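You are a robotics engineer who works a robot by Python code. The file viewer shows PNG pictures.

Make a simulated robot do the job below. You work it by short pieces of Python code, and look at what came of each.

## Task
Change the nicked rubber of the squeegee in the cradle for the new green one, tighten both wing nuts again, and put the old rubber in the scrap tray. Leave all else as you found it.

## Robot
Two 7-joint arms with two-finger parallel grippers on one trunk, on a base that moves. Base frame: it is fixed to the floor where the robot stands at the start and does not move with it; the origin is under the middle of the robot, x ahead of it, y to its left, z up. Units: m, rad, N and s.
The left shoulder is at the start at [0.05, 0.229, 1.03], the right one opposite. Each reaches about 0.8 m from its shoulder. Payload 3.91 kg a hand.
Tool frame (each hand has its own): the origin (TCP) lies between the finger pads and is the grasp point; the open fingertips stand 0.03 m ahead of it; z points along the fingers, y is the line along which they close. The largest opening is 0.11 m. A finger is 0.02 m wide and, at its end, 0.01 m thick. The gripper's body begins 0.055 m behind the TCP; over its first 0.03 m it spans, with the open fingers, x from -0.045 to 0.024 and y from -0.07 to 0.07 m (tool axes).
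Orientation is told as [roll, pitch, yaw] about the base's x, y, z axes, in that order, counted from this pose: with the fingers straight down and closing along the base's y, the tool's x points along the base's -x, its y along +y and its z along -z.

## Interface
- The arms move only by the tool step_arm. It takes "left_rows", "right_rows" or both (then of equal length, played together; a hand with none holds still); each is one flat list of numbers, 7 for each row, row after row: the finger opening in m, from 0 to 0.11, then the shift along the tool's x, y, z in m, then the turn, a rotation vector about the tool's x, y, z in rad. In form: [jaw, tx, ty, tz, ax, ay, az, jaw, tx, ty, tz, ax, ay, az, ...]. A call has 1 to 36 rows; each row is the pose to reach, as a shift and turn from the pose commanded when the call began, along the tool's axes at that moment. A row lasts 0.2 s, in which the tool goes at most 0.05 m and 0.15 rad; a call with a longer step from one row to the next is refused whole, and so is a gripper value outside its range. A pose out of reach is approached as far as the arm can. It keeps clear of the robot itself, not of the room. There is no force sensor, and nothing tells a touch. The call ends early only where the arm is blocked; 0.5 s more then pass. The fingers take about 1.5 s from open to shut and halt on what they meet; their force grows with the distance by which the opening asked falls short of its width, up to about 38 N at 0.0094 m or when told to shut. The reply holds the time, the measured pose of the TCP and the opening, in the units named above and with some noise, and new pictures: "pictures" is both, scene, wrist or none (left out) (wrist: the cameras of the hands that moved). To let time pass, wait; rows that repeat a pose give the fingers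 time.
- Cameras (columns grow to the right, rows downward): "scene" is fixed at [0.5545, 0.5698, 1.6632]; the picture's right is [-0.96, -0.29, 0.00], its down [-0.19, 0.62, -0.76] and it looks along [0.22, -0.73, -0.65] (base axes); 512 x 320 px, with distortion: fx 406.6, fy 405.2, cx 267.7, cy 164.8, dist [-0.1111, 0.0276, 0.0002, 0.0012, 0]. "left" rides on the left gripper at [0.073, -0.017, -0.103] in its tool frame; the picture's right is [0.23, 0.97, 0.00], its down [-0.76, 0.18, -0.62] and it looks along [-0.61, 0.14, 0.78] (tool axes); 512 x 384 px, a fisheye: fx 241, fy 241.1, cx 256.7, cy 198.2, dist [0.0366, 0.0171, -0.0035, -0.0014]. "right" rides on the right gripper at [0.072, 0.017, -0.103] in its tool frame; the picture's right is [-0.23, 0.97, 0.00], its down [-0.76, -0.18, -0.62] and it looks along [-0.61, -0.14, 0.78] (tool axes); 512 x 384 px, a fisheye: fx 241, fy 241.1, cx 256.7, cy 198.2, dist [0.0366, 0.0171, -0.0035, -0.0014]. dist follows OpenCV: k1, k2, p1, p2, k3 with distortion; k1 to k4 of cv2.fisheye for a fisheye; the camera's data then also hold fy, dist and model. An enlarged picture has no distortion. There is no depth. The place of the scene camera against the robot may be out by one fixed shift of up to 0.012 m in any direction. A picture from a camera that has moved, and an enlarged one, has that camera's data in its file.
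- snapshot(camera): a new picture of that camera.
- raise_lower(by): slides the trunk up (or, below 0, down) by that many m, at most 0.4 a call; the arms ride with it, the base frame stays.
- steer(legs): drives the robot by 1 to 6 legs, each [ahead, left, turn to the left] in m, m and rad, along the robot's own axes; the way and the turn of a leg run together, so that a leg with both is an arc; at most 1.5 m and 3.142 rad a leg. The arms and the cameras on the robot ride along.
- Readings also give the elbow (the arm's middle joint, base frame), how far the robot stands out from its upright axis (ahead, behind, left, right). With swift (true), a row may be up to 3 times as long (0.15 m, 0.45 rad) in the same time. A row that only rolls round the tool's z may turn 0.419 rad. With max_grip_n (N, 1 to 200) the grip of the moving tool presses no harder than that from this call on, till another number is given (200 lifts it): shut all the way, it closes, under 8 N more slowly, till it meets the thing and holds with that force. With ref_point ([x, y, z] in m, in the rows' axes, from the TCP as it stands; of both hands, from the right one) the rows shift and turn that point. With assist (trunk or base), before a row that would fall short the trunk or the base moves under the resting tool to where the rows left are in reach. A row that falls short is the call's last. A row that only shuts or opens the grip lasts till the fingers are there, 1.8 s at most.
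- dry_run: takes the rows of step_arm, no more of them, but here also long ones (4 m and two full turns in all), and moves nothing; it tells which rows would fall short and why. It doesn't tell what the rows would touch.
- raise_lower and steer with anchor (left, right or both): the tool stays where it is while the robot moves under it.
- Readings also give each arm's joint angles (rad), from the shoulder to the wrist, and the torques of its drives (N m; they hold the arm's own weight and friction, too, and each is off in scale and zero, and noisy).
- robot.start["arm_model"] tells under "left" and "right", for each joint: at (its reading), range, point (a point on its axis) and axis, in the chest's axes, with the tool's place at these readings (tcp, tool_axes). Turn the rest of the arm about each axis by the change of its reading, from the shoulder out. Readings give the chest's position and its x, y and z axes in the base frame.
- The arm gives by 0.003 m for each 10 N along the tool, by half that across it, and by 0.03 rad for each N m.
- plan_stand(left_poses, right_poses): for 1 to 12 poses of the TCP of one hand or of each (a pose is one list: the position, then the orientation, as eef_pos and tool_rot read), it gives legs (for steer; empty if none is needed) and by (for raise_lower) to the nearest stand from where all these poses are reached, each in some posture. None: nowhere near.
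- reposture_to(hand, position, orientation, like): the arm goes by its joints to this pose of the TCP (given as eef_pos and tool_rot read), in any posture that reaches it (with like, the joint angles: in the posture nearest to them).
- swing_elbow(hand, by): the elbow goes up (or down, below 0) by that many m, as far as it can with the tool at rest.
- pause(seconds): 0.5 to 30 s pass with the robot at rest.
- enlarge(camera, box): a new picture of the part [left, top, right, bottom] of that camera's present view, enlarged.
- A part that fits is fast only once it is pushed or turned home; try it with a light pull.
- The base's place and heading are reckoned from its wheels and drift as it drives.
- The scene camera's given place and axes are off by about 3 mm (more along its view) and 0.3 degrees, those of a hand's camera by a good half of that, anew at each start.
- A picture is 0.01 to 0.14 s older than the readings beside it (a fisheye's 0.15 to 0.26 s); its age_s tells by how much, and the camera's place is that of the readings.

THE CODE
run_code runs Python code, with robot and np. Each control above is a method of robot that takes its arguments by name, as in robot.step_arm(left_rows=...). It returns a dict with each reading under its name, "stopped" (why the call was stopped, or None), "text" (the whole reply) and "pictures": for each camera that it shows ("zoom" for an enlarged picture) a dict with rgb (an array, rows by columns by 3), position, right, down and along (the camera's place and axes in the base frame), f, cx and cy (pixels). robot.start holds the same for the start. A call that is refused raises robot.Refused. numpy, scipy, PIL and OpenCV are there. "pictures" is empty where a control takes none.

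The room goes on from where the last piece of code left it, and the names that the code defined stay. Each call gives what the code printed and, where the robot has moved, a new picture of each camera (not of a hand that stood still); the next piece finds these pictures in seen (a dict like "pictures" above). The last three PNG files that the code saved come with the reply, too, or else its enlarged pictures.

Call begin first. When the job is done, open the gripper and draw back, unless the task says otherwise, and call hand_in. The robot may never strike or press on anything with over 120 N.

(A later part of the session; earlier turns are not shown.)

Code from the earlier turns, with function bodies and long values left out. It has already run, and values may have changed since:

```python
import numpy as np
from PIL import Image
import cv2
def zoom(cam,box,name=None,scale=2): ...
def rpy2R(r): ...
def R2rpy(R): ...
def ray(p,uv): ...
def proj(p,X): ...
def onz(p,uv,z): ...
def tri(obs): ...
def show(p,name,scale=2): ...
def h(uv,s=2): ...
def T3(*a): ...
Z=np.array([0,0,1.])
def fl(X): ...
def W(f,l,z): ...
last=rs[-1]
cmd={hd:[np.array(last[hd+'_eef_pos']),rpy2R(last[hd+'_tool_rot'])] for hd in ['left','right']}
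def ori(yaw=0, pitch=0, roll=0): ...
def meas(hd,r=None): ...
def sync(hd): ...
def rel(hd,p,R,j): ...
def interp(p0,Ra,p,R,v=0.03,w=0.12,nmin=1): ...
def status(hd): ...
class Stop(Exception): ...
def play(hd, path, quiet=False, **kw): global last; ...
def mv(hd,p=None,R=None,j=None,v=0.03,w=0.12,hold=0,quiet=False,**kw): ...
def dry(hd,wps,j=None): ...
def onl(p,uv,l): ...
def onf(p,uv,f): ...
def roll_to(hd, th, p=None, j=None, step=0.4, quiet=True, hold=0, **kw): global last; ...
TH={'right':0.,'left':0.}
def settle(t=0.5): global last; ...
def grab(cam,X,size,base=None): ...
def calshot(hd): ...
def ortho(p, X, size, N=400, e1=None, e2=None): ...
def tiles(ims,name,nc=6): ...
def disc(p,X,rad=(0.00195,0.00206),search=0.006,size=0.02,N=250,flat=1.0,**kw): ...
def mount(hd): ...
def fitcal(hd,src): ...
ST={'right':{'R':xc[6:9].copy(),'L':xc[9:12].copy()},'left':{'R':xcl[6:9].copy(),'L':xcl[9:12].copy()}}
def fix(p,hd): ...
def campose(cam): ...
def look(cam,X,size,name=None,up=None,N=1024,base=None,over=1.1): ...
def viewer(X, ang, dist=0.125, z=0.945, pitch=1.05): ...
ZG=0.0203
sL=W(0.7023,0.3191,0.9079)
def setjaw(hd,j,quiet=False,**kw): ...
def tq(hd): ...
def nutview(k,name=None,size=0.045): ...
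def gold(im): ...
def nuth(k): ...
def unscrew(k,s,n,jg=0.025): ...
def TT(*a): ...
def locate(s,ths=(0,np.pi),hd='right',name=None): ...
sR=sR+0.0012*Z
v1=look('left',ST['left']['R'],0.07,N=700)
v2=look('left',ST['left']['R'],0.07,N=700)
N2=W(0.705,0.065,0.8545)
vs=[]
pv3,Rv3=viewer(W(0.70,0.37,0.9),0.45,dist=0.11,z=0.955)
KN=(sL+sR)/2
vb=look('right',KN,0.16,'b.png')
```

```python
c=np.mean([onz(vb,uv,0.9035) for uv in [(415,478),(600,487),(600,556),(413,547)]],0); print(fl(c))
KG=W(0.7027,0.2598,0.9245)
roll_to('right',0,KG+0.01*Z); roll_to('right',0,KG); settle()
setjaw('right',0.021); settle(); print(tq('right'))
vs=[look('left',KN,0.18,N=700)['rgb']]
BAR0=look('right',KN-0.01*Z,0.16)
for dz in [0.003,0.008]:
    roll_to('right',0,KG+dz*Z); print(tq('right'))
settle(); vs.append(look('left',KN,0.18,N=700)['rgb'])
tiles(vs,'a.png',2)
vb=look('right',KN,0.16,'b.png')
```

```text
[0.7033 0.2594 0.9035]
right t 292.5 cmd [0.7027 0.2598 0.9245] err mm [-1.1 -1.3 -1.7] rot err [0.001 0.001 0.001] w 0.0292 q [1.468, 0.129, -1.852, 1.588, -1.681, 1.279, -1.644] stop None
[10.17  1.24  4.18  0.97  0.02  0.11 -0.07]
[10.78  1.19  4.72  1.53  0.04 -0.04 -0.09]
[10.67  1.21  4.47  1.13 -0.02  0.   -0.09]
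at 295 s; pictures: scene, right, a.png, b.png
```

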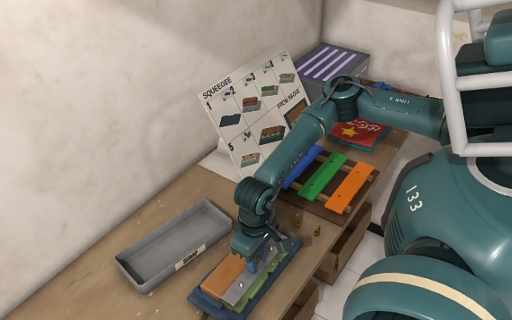

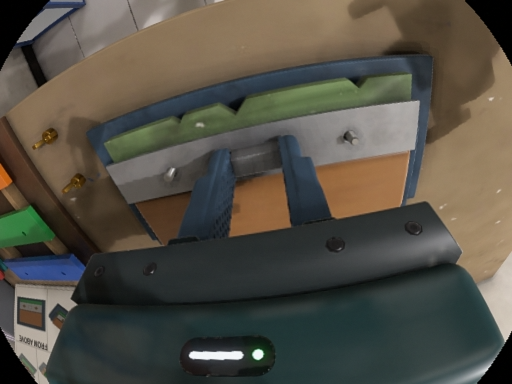

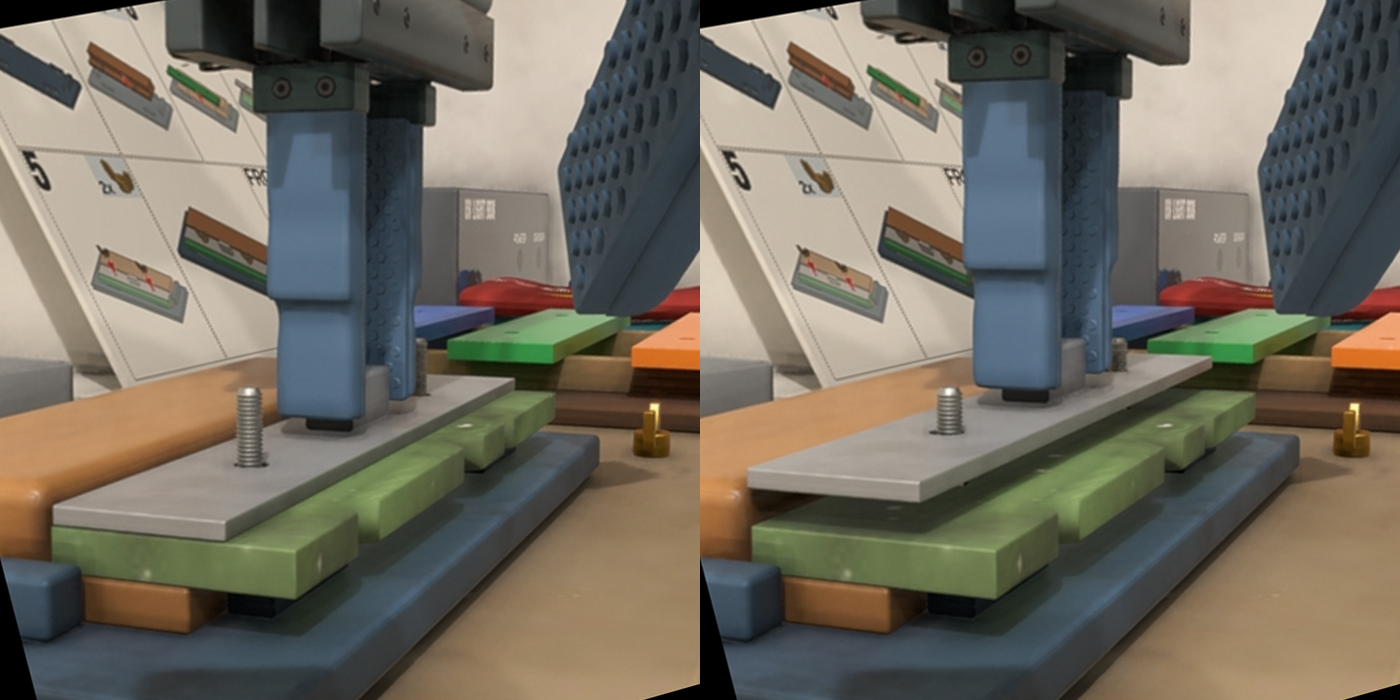

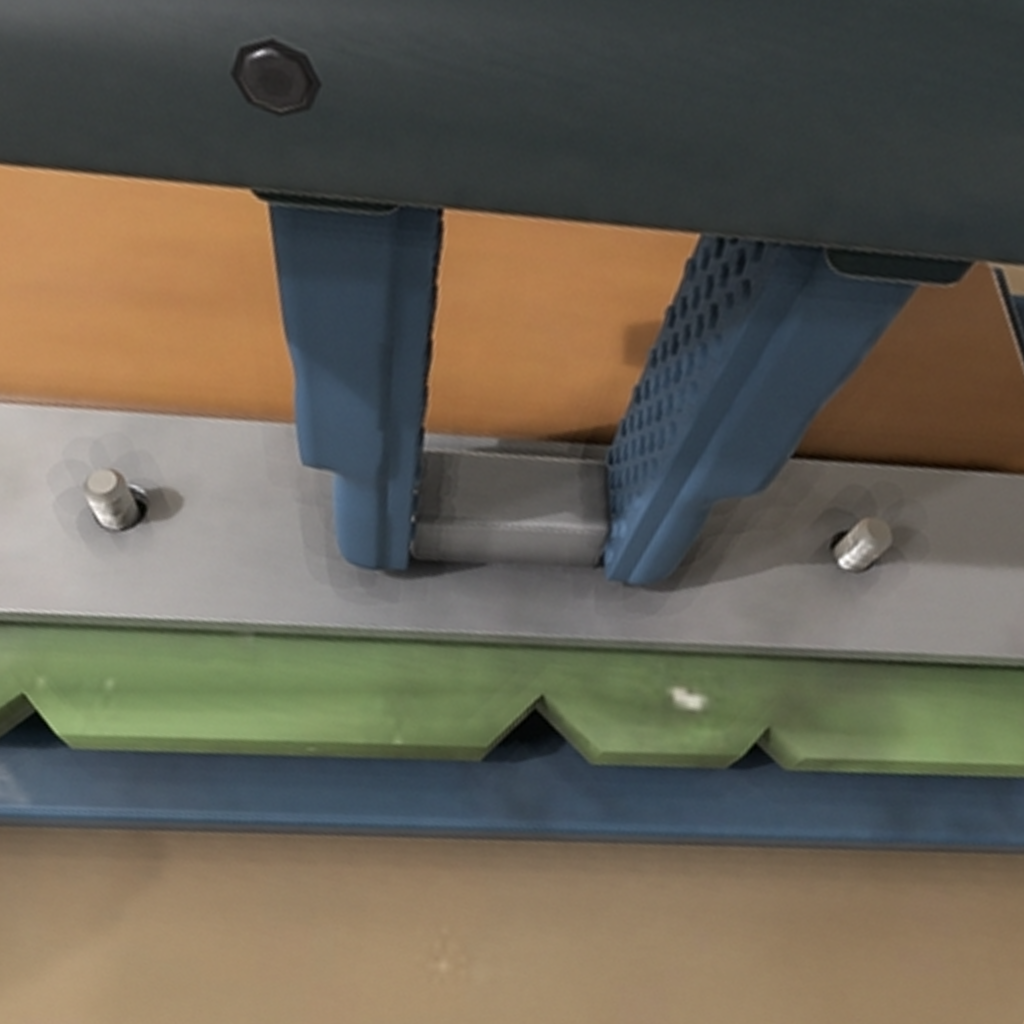

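```python
for dz in [0.014,0.02,0.026,0.035]: roll_to('right',0,KG+dz*Z)
settle(); BAR1=look('right',KN+0.02*Z,0.16,'b.png'); BAR1cmd=cmd['right'][0].copy()
BP=W(0.634,0.2598,0.8905)
roll_to('right',0,W(0.634,0.2598,0.9595)); roll_to('right',0,BP+0.03*Z); roll_to('right',0,BP+0.008*Z); settle()
vs=[]
for dz in [0.008,0.003]:
    roll_to('right',0,BP+dz*Z); settle(); print(dz,tq('right'))
    vs.append(look('left',W(0.634,0.36,0.86),0.09,N=700)['rgb'])
tiles(vs,'a.png',2)
```

```text
0.008 [ 9.25  0.68  4.52  2.11 -0.04 -0.09 -0.08]
0.003 [ 9.49  0.37  4.56  2.17 -0.01 -0.06 -0.09]
at 303 s; pictures: scene, right, b.png, a.png
```

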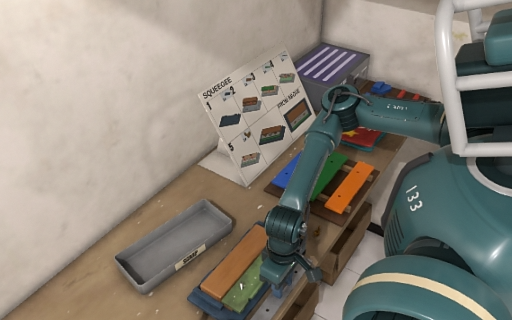

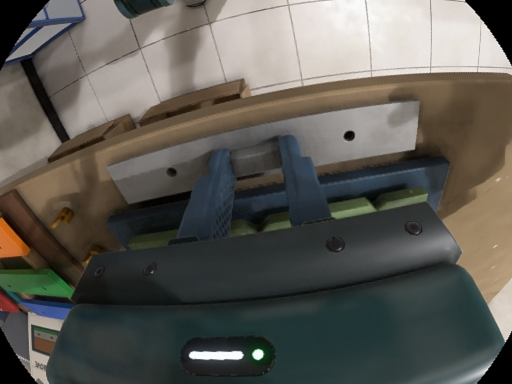

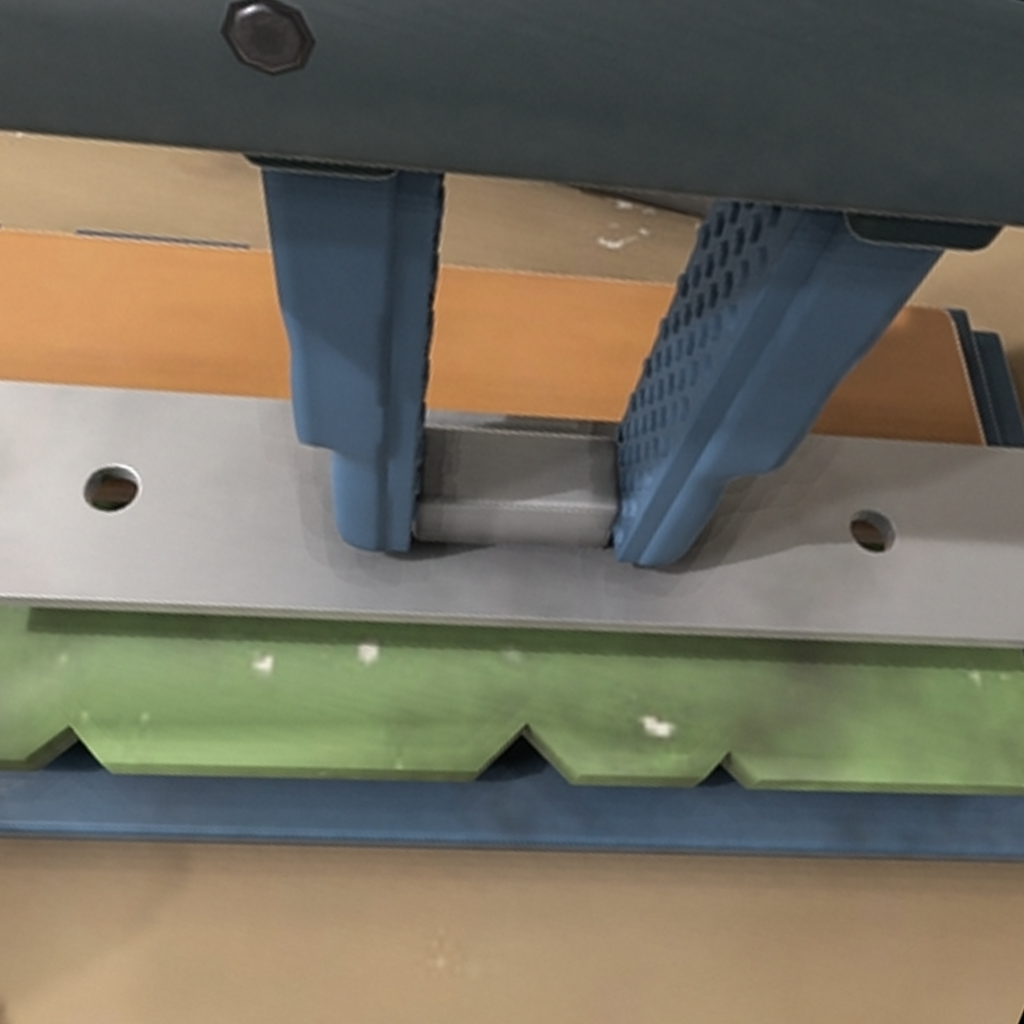

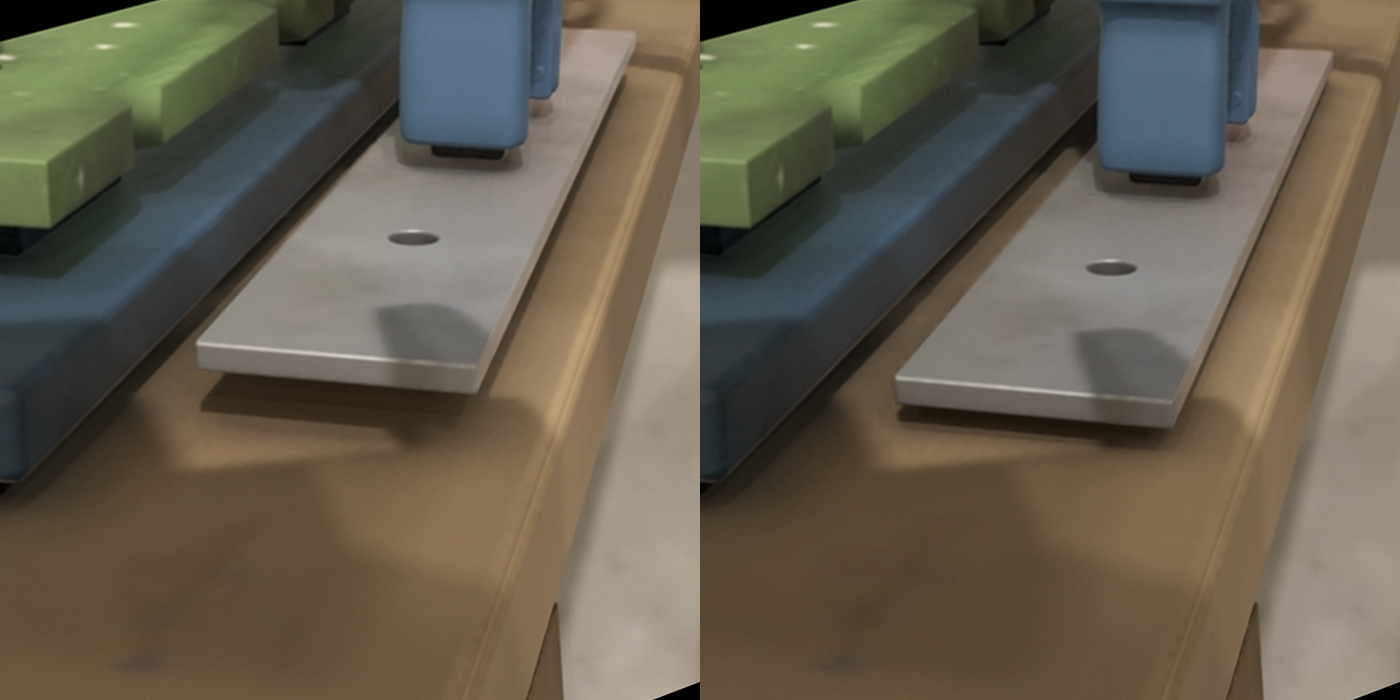

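```python
vs=[]
for dz in [0.001,-0.0005]:
    roll_to('right',0,BP+dz*Z); settle(); print(dz,tq('right'))
    vs.append(look('left',W(0.634,0.36,0.86),0.09,N=512)['rgb'])
BPtcp=cmd['right'][0].copy()
setjaw('right',0.044); settle(); vs.append(look('left',W(0.634,0.36,0.86),0.09,N=512)['rgb'])
tiles(vs,'a.png',3)
roll_to('right',0,BP+0.03*Z); roll_to('right',0,BP+0.08*Z); roll_to('right',0,W(0.72,0.24,1.0)); settle()
vb=look('right',W(0.70,0.26,0.888),0.28,'b.png')
vc=look('left',W(0.70,0.36,0.885),0.11,'c.png')
```

```text
0.001 [ 9.7   0.63  4.57  2.09  0.   -0.08 -0.06]
-0.0005 [ 9.39  0.18  4.4   2.16  0.05 -0.06 -0.04]
right t 305.2 cmd [0.634  0.2598 0.89  ] err mm [ 1.3 -0.9 -1.7] rot err [-0.001 -0.001 -0.001] w 0.0442 q [1.407, 0.117, -1.929, 1.763, -1.813, 1.239, -1.415] stop None
at 309 s; pictures: scene, right, a.png, b.png, c.png
```

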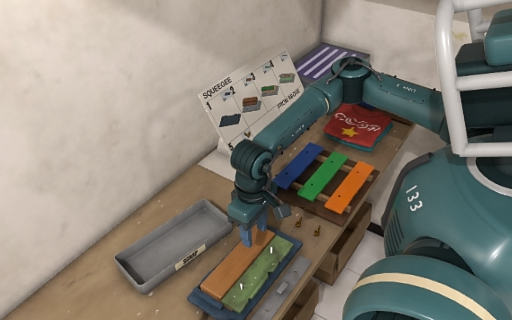

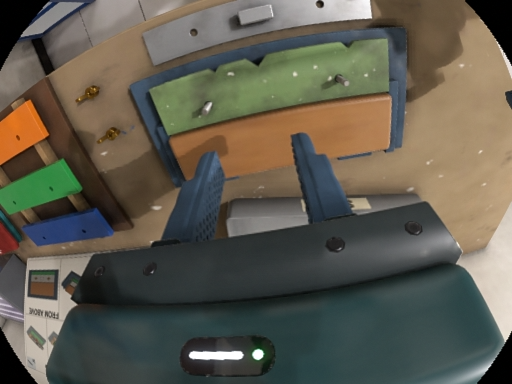

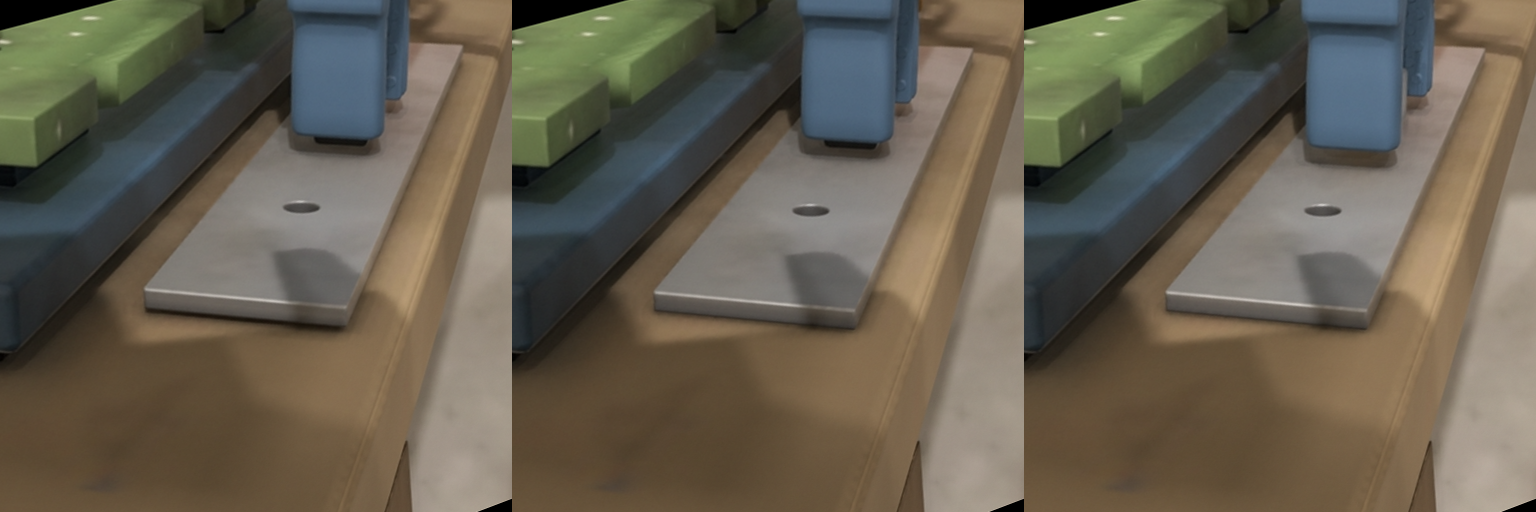

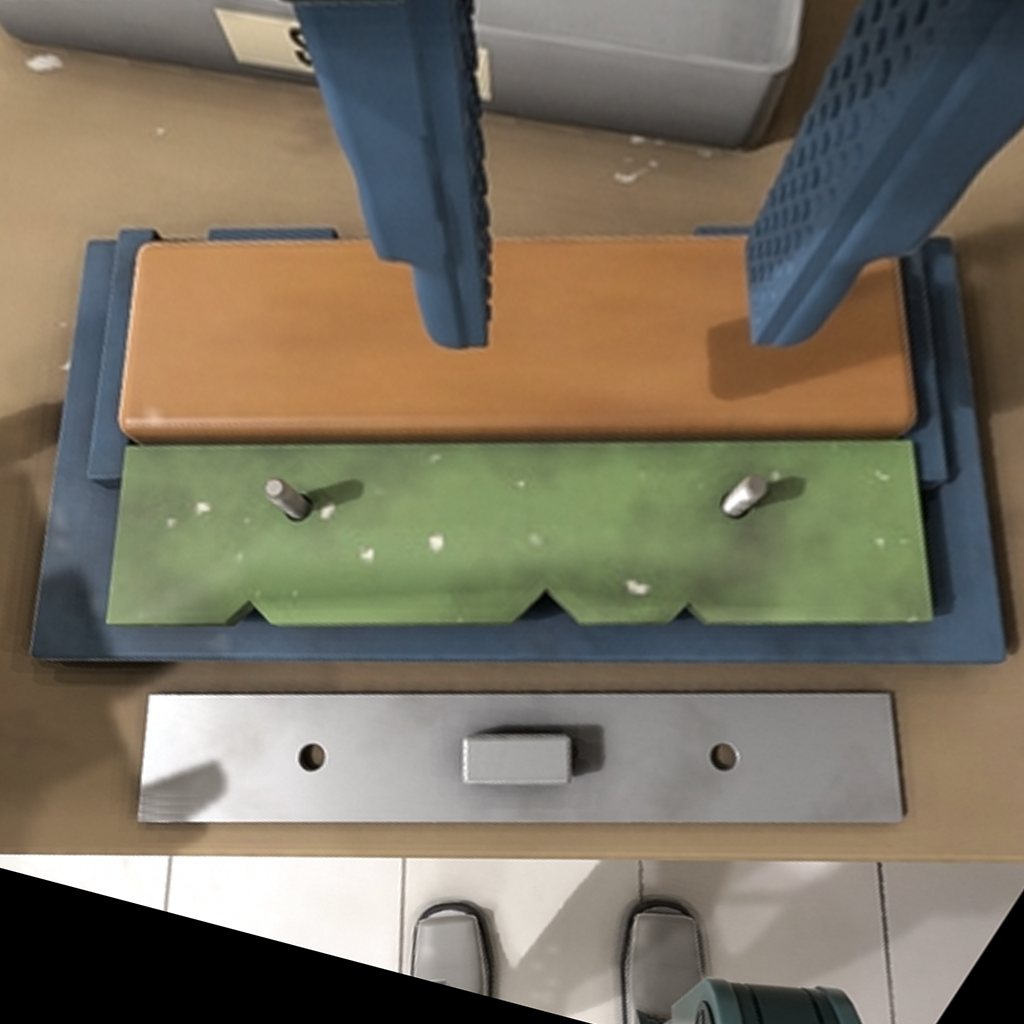

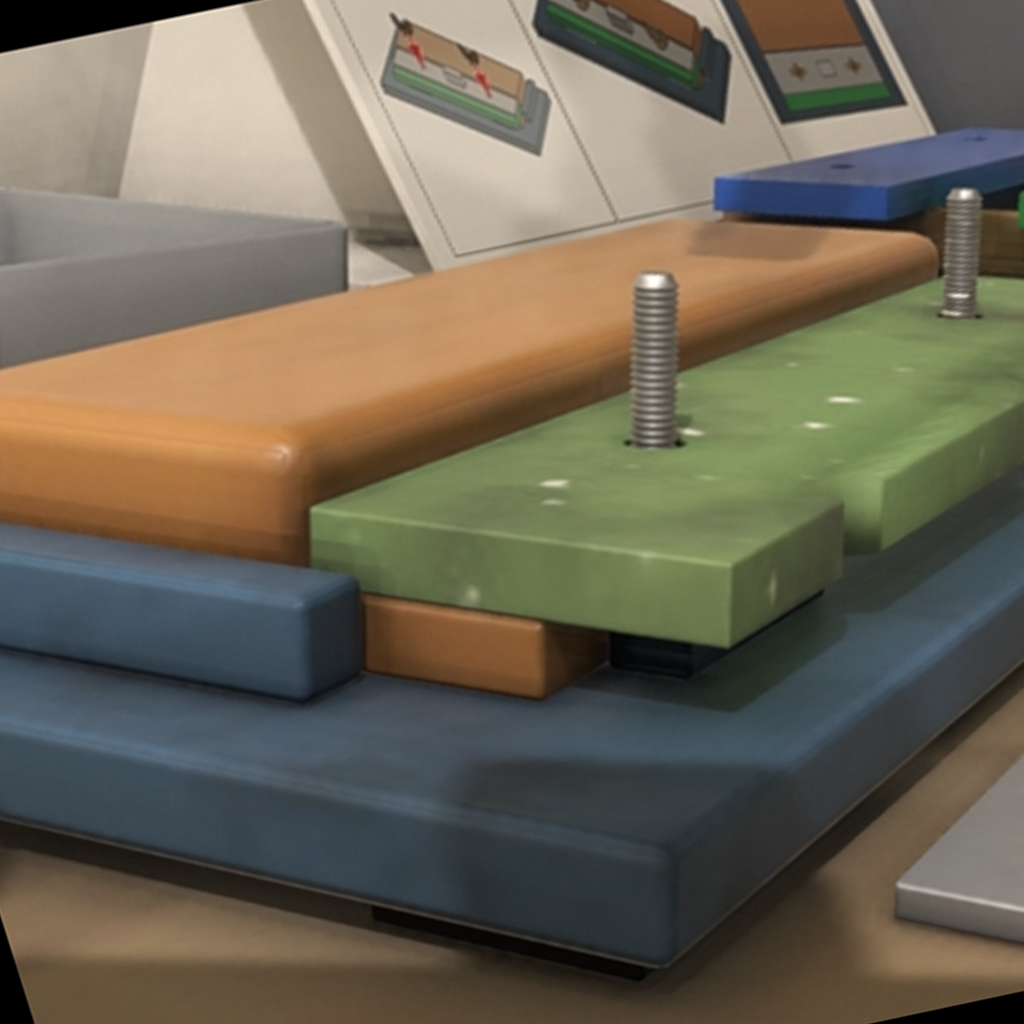

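```python
for k,uv in {'fL':(107,623),'bL':(126,447),'fR':(932,620),'bR':(914,441)}.items(): print(k,fl(onz(vb,uv,0.8875)))
print('stop front',fl(onz(vb,(935,482),0.881)),fl(onz(vb,(100,480),0.881)))
FP=0.694
roll_to('right',np.pi/2,j=0.008)
roll_to('right',np.pi/2,W(FP,0.133,0.97)); roll_to('right',np.pi/2,W(FP,0.133,0.93)); roll_to('right',np.pi/2,W(FP,0.133,0.918)); settle(); status('right')
va=look('left',W(0.69,0.14,0.89),0.09,'a.png')
vr=look('right',W(0.695,0.15,0.887),0.09,'b.png')
dry('left',[(W(FP,0.44,1.03),ori(roll=np.pi/2)),(W(FP,0.385,0.96),ori(roll=np.pi/2)),(W(FP,0.385,0.912),ori(roll=np.pi/2)),(W(0.75,0.385,0.95),ori(roll=np.pi/2))])
```

```text
fL [0.6699 0.3683 0.8875]
bL [0.7192 0.3686 0.8875]
fR [0.6703 0.1492 0.8875]
bR [0.7198 0.1484 0.8875]
stop front [0.7097 0.1406 0.881 ] [0.7114 0.3784 0.881 ]
right t 313.6 cmd [0.694 0.133 0.918] err mm [ 1.5  0.1 -2.1] rot err [ 0.001  0.003 -0.   ] w 0.0083 q [1.475, 0.518, -1.901, 1.876, -1.772, 1.239, -0.155] stop None
every row is in reach
at 314 s; pictures: scene, right, a.png, b.png
```

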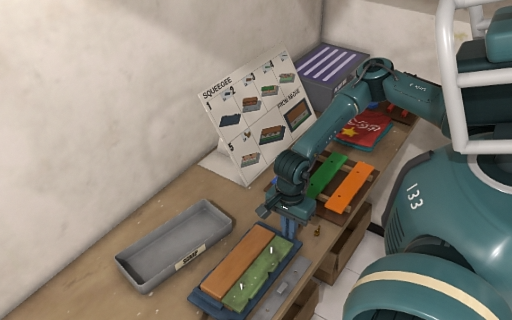

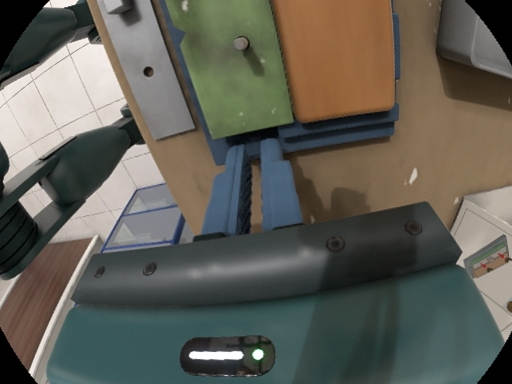

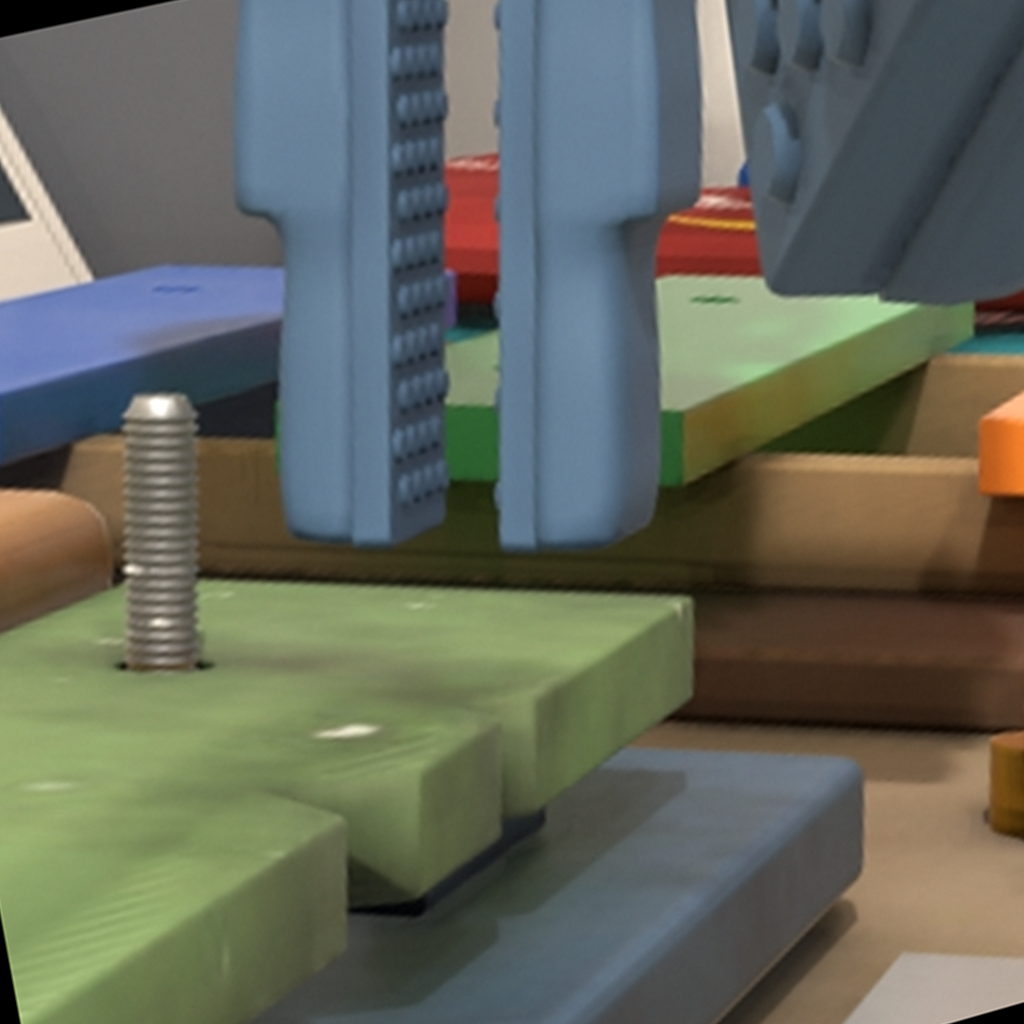

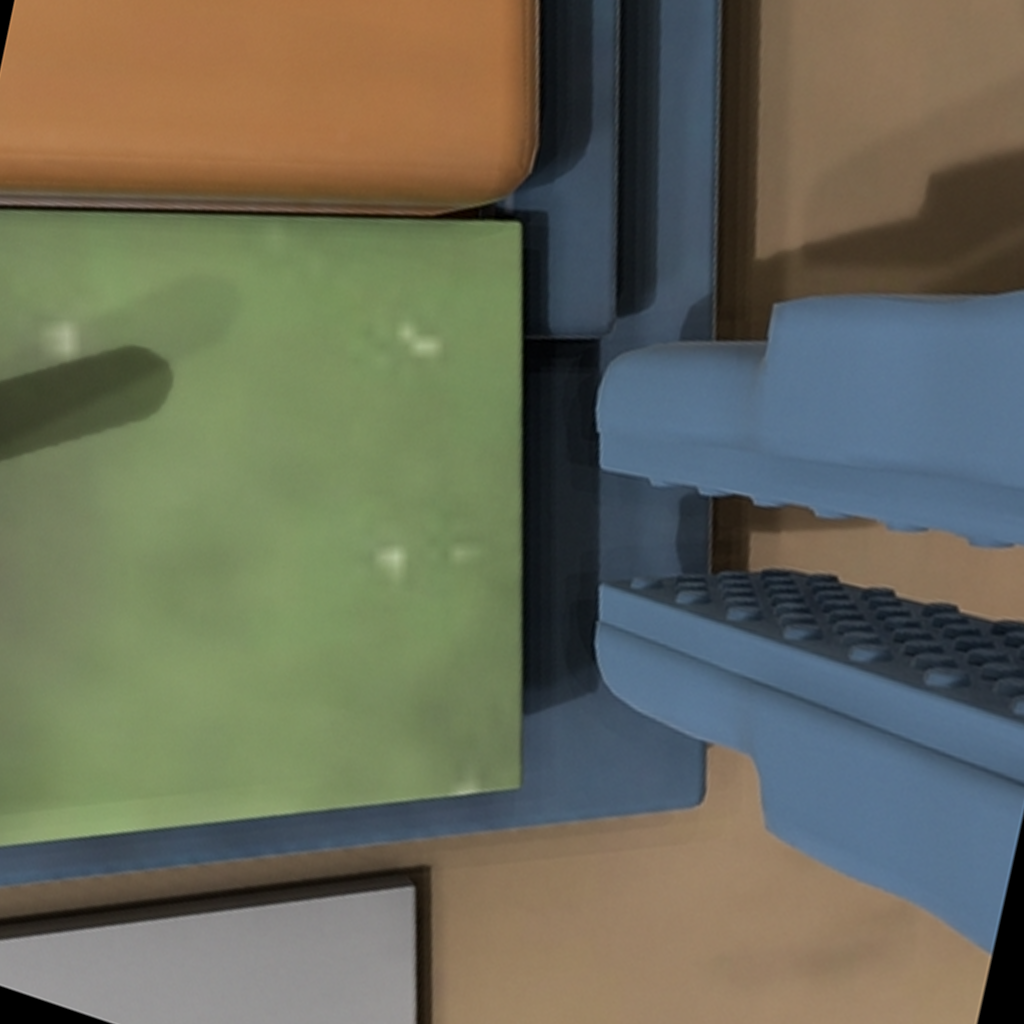

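```python
FP=0.6925
roll_to('right',np.pi/2,W(FP,0.134,0.914),j=0.007); roll_to('right',np.pi/2,W(FP,0.134,0.9097)); settle(); status('right'); print(tq('right'))
va=look('left',W(0.69,0.14,0.89),0.09,'a.png')
mv('left',cmd['left'][0]+0.07*Z)
mv('left',W(FP,0.44,1.03),ori(roll=np.pi/2),j=0.007); TH['left']=np.pi/2
roll_to('left',np.pi/2,W(FP,0.386,0.97)); roll_to('left',np.pi/2,W(FP,0.386,0.935)); settle(); status('left')
vl=look('left',W(0.695,0.37,0.887),0.09,'b.png')
print(fl(np.array(last['left_elbow'])))
```

```text
right t 315.0 cmd [0.6925 0.134  0.9097] err mm [ 1.4  0.  -2.3] rot err [ 0.001  0.003 -0.   ] w 0.0083 q [1.457, 0.511, -1.909, 1.864, -1.787, 1.227, -0.154] stop None
[ 9.47  1.42  4.29  2.11 -0.02 -0.09 -0.06]
left t 316.1 cmd [0.6522 0.469  1.025 ] err mm [ 2.8 -0.3 -1.6] rot err [-0.001  0.002  0.001] w 0.1101 q [-0.745, 1.384, 0.382, 2.203, 2.187, -0.611, -1.161] stop None
left t 318.4 cmd [0.6925 0.44   1.03  ] err mm [-0.   0.8 -1.3] rot err [0.003 0.    0.001] w 0.0072 q [-0.853, 2.459, 0.604, 2.077, 1.899, -0.951, -0.564] stop None
left t 320.4 cmd [0.6925 0.386  0.935 ] err mm [-0.9  0.4 29. ] rot err [-0.002  0.002  0.002] w 0.0072 q [-1.157, 2.569, 0.77, 2.019, 1.679, -0.923, -0.314] stop None
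[0.5978 0.6059 1.3361]
at 320 s; pictures: scene, right, left, a.png, b.png
```

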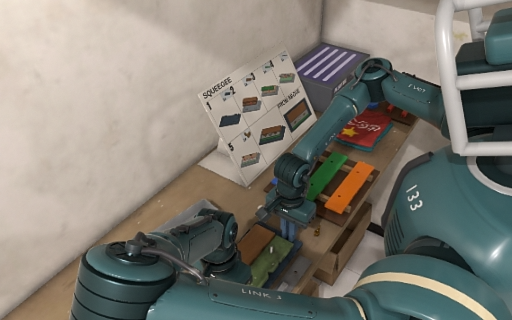

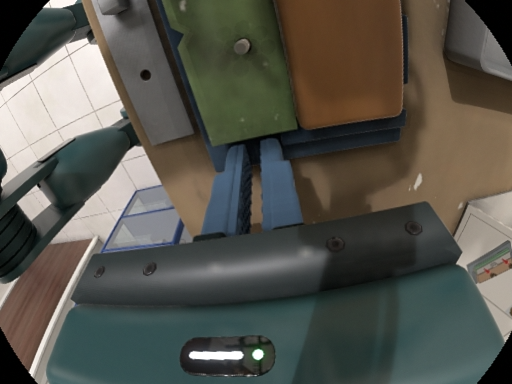

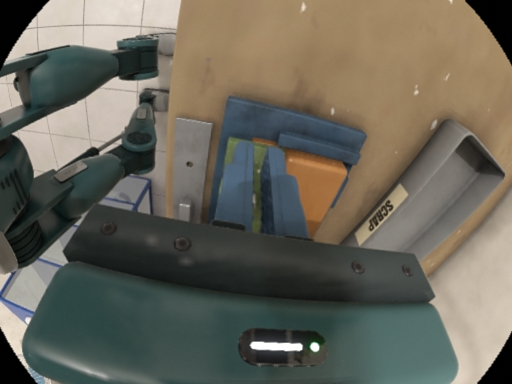

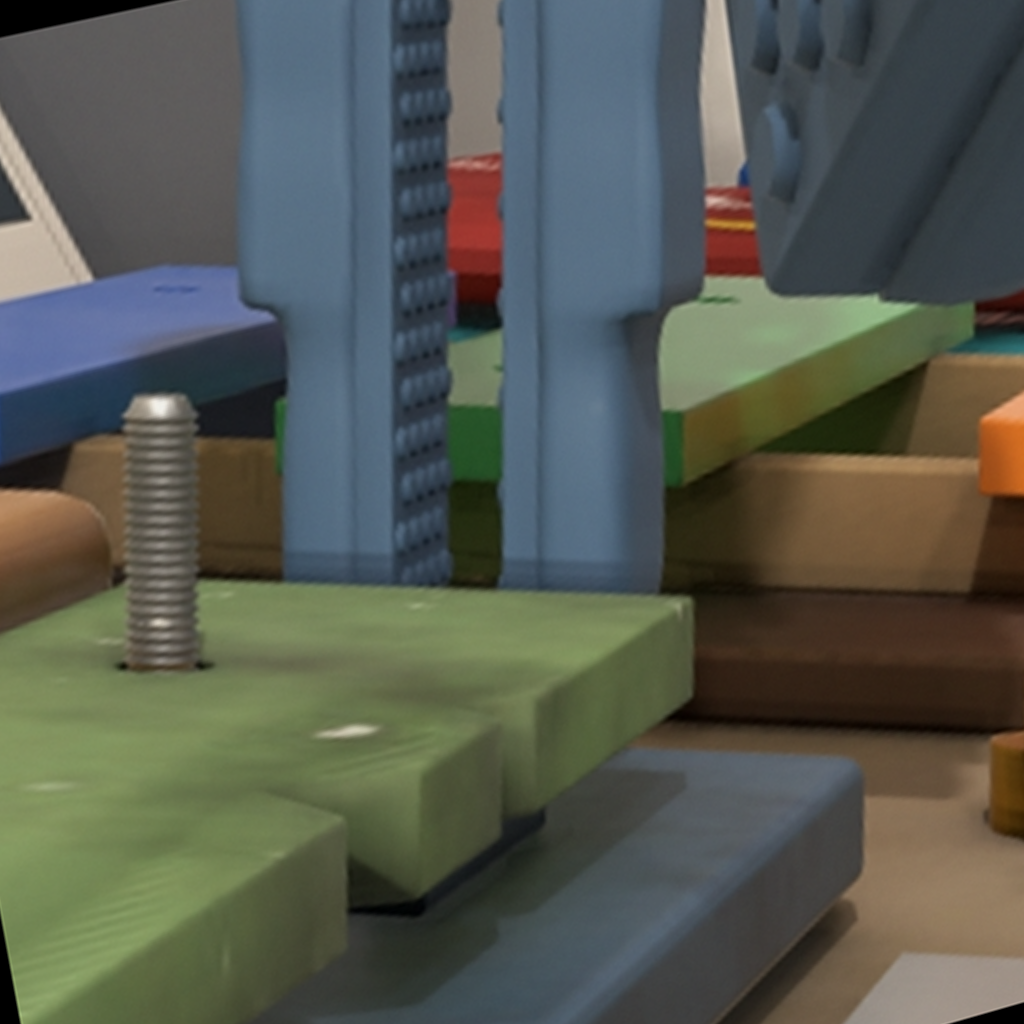

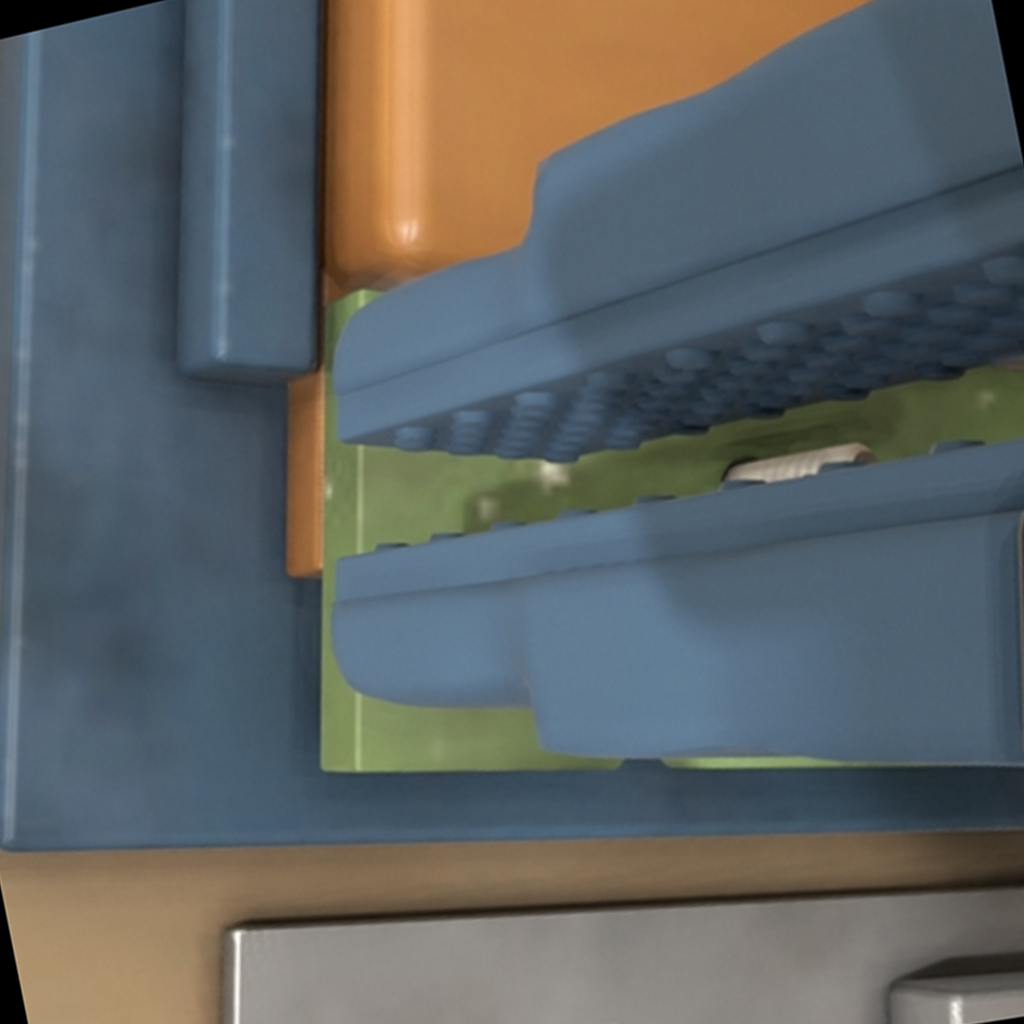

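```python
print(last['text'])
sync('left')
mv('left',W(0.69,0.42,1.02)); print(last['text'][-300:])
mv('left',W(0.67,0.52,1.12))
```

```text
clock: 320.4
left_eef_pos: [0.7732, 0.1725, 0.964]
left_tool_rot: [-0.001, -0.002, -1.859]
left_gripper_width: 0.0072
left_joint angles: [-1.157, 2.569, 0.77, 2.019, 1.679, -0.923, -0.314]
left_joint torques: [13.65, 1.89, 6.74, -0.43, 0.12, 0.06, 0.05]
left_elbow: [0.7461, 0.4097, 1.3361]
right_eef_pos: [0.7032, -0.0706, 0.9083]
right_tool_rot: [-0.003, 0.0, -1.861]
right_gripper_width: 0.0083
right_joint angles: [1.485, 0.506, -1.934, 1.869, -1.77, 1.21, -0.147]
right_joint torques: [9.57, 1.45, 4.27, 1.86, 0.0, -0.08, -0.04]
right_elbow: [0.566, -0.3156, 1.2085]
trunk travel left (down, up): [-0.458, 0.045]
robot x, y, heading: [0.3562, 0.1243, -0.283]
stands out: [0.448, 0.295, 0.457, 0.428]
chest position: [0.352, 0.1252, 1.2384]
chest axes: [[0.9613, -0.2756, 0.0], [0.2756, 0.9613, 0.0], [0.0, 0.0, 1.0]]
left t 321.5 cmd [0.69 0.42 1.02] err mm [-2.7 -1.7  1.1] rot err [-0.002 -0.001  0.   ] w 0.0072 q [-0.997, 2.409, 0.785, 2.091, 1.785, -1.052, -0.449] stop None
ut the tool's z of: [2.443, -3.491]
trunk travel left (down, up): [-0.458, 0.045]
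robot x, y, heading: [0.3562, 0.1243, -0.283]
stands out: [0.447, 0.295, 0.497, 0.429]
chest position: [0.3508, 0.1258, 1.2365]
chest axes: [[0.9613, -0.2756, 0.0001], [0.2756, 0.9613, 0.0001], [-0.0001, -0.0001, 1.0]]
left t 322.9 cmd [0.67 0.52 1.12] err mm [-0.2  1.2 -0.3] rot err [-0.002 -0.001  0.   ] w 0.0072 q [-0.637, 2.042, 0.728, 2.105, 1.915, -1.41, -0.773] stop None
at 323 s; pictures: scene, left
```

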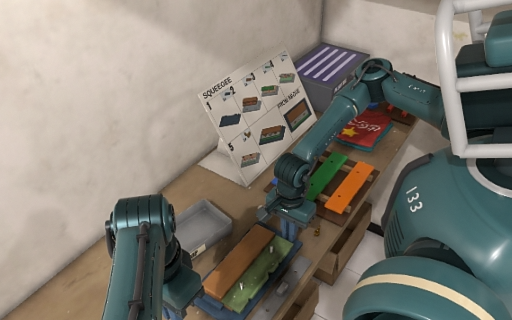

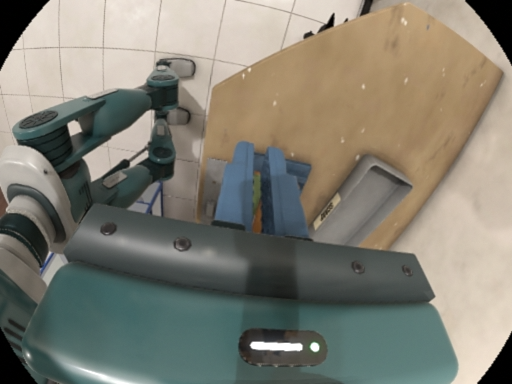

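```python
roll_to('right',np.pi/2,W(FP,0.133,0.95))
pp=W(0.67,0.52,1.12); RR=ori(roll=np.pi/2)
try:
    last=robot.reposture_to(hand='left',position=list(map(float,pp)),orientation=list(map(float,R2rpy(RR))),like=[1.7,1.1,-1.5,1.9,1.7,-1.6,-0.3])
    print(last['text']); cmd['left']=[pp,RR]
except robot.Refused as e: print('refused',e)
status('left');status('right')
```

```text
clock: 328.6
left_eef_pos: [0.7907, 0.3067, 1.1196]
left_tool_rot: [-0.006, 0.002, -1.86]
left_gripper_width: 0.0072
left_joint angles: [1.464, 1.213, -1.241, 2.112, 1.662, -1.791, -0.679]
left_joint torques: [10.13, 1.45, 7.61, -0.17, -0.03, -0.03, 0.11]
left_elbow: [0.6628, 0.5691, 1.2446]
right_eef_pos: [0.7012, -0.0704, 0.9499]
right_tool_rot: [-0.003, 0.0, -1.861]
right_gripper_width: 0.0083
right_joint angles: [1.515, 0.534, -1.873, 1.916, -1.731, 1.279, -0.147]
right_joint torques: [9.65, 1.48, 4.35, 1.49, -0.02, -0.1, -0.07]
right_elbow: [0.5618, -0.3203, 1.2272]
trunk travel left (down, up): [-0.458, 0.045]
robot x, y, heading: [0.3562, 0.1243, -0.283]
stands out: [0.446, 0.295, 0.579, 0.435]
chest position: [0.3517, 0.1242, 1.2497]
chest axes: [[0.9613, -0.2756, -0.0001], [0.2756, 0.9613, 0.0001], [0.0001, -0.0001, 1.0]]
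left t 328.6 cmd [0.67 0.52 1.12] err mm [-0.  -0.  -0.4] rot err [0.004 0.005 0.001] w 0.0072 q [1.464, 1.213, -1.241, 2.112, 1.662, -1.791, -0.679] stop None
right t 328.6 cmd [0.6925 0.133  0.95  ] err mm [-0.4  0.  -0.1] rot err [ 0.001  0.003 -0.   ] w 0.0083 q [1.515, 0.534, -1.873, 1.916, -1.731, 1.279, -0.147] stop None
at 329 s; pictures: scene, right
```

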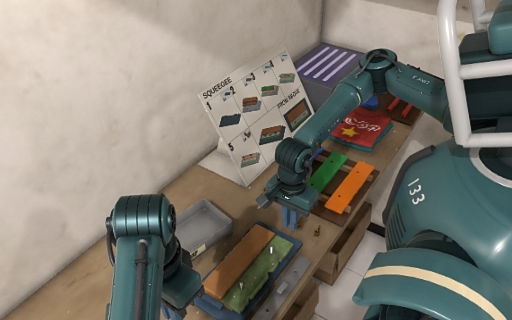

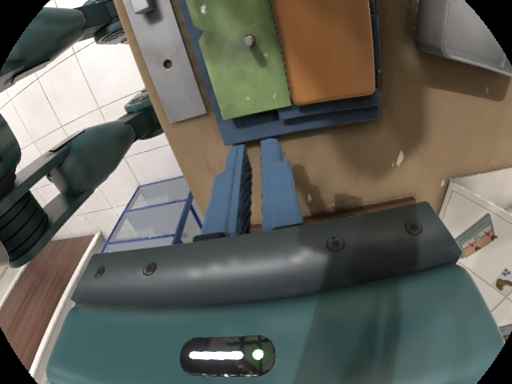

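```python
_play=play
def chk(hd):
    e=np.linalg.norm(meas(hd)[0]-cmd[hd][0])
    if e>0.007 or 'short' in last['text']:
        print(last['text']); raise Stop('off by %.4f'%e)
def play(hd,path,quiet=False,**kw):
    r=_play(hd,path,quiet,**kw); chk(hd); return r
_roll_to=roll_to
def roll_to(hd,th,p=None,**kw):
    _roll_to(hd,th,p,**kw); chk(hd)
roll_to('left',np.pi/2,W(0.70,0.40,1.0)); roll_to('left',np.pi/2,W(0.703,0.356,0.96)); roll_to('left',np.pi/2,W(0.703,0.356,0.928)); settle(); status('left')
vl=look('left',W(0.695,0.37,0.887),0.09,'b.png')
def patch(cam,box):
    z=robot.enlarge(camera=cam,box=box)['pictures']['zoom']; return cv2.cvtColor(z['rgb'],cv2.COLOR_RGB2GRAY).astype(np.float32),z
b=campose('left'); uv=proj(b,W(0.665,0.395,0.868)); print(uv)
```

```text
left t 332.6 cmd [0.703 0.356 0.928] err mm [-0.1  0.5  1.8] rot err [0.001 0.006 0.001] w 0.0072 q [1.162, 0.672, -1.506, 1.887, 1.213, -1.492, -0.361] stop None
[213.84    75.4549]
at 333 s; pictures: scene, left, b.png
```

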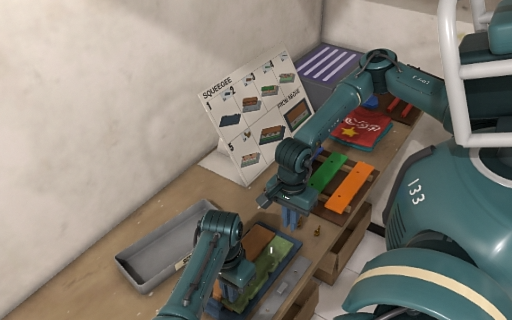

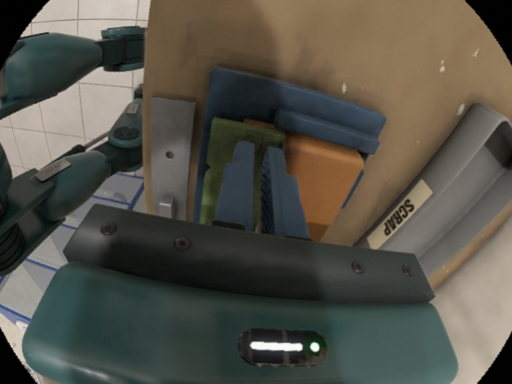

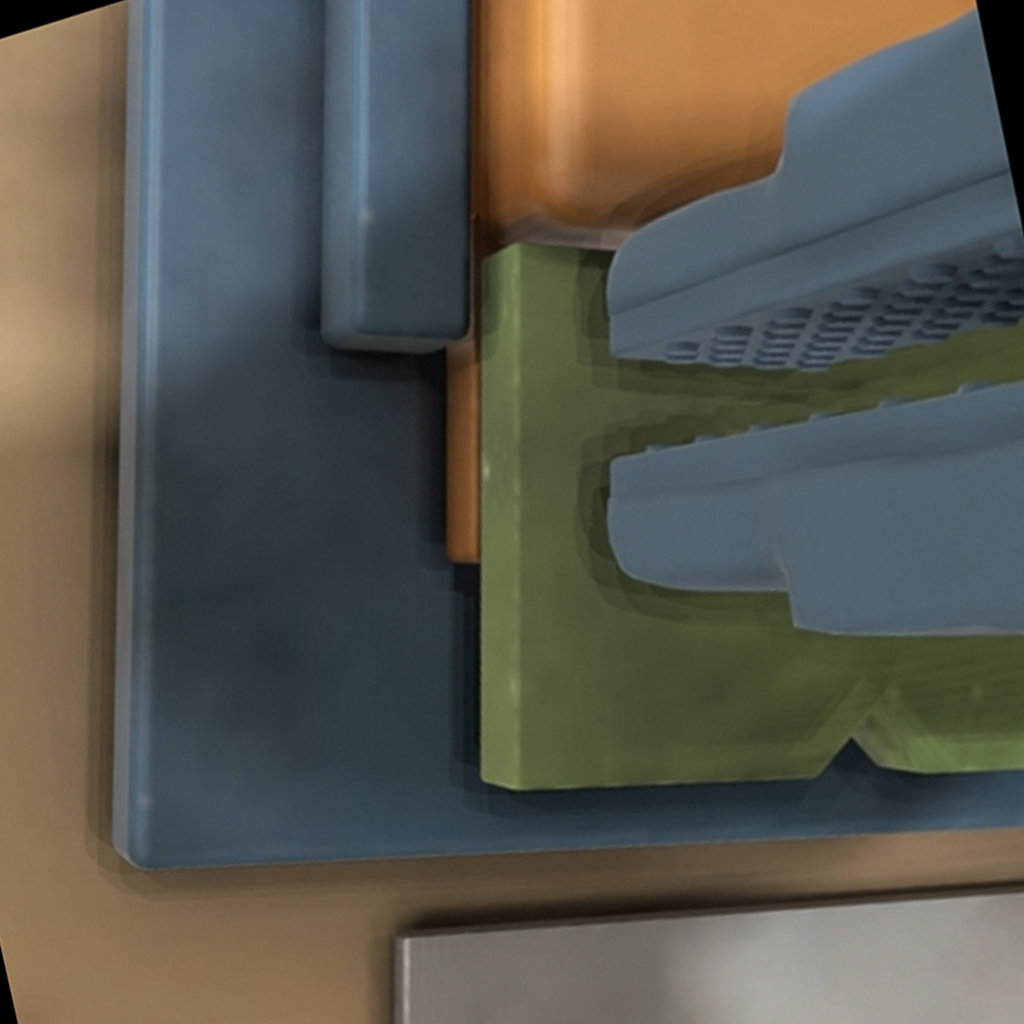

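```python
def edgecol(v):
    im=v['rgb'].astype(float)[600:700].mean(0); g=im[:,1]-im[:,2]
    return np.argmax(g>15)
roll_to('left',np.pi/2,W(0.700,0.356,0.924)); settle()
for z in np.arange(0.922,0.9115,-0.001):
    roll_to('left',np.pi/2,W(0.700,0.356,z)); settle()
    v=look('left',W(0.695,0.37,0.887),0.09)
    t=tq('left')
    print(round(z,4),'dz',round((meas('left')[0][2]-z)*1000,1),'edge',edgecol(v),t)
    if t[0]<7.0: break
Image.fromarray(v['rgb']).save('b.png')
```

```text
0.922 dz 0.4 edge 0 [12.85  1.41  8.03  1.4   0.09  0.07  0.05]
0.921 dz 0.7 edge 0 [13.08  1.39  7.95  1.35  0.12  0.04  0.06]
0.92 dz 0.9 edge 0 [13.    1.5   8.01  1.4   0.12  0.02  0.06]
0.919 dz -0.5 edge 0 [12.97  1.36  8.03  1.42  0.09  0.04  0.07]
0.918 dz -0.5 edge 0 [12.98  1.38  8.18  1.3   0.07  0.04  0.05]
0.917 dz -0.3 edge 0 [12.93  1.48  8.    1.25  0.07  0.04  0.05]
0.916 dz 0.1 edge 0 [13.02  1.27  7.93  1.47  0.1   0.03  0.04]
0.915 dz 0.3 edge 0 [12.98  1.53  8.01  1.48  0.09  0.03  0.06]
0.914 dz 0.5 edge 0 [12.75  1.7   7.7   1.45  0.17  0.07  0.03]
0.913 dz 1.5 edge 0 [11.98  1.68  7.06  1.25  0.13  0.17  0.07]
0.912 dz 2.5 edge 0 [11.16  1.68  6.52  0.94  0.13  0.3   0.01]
at 344 s; pictures: scene, left, b.png
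```

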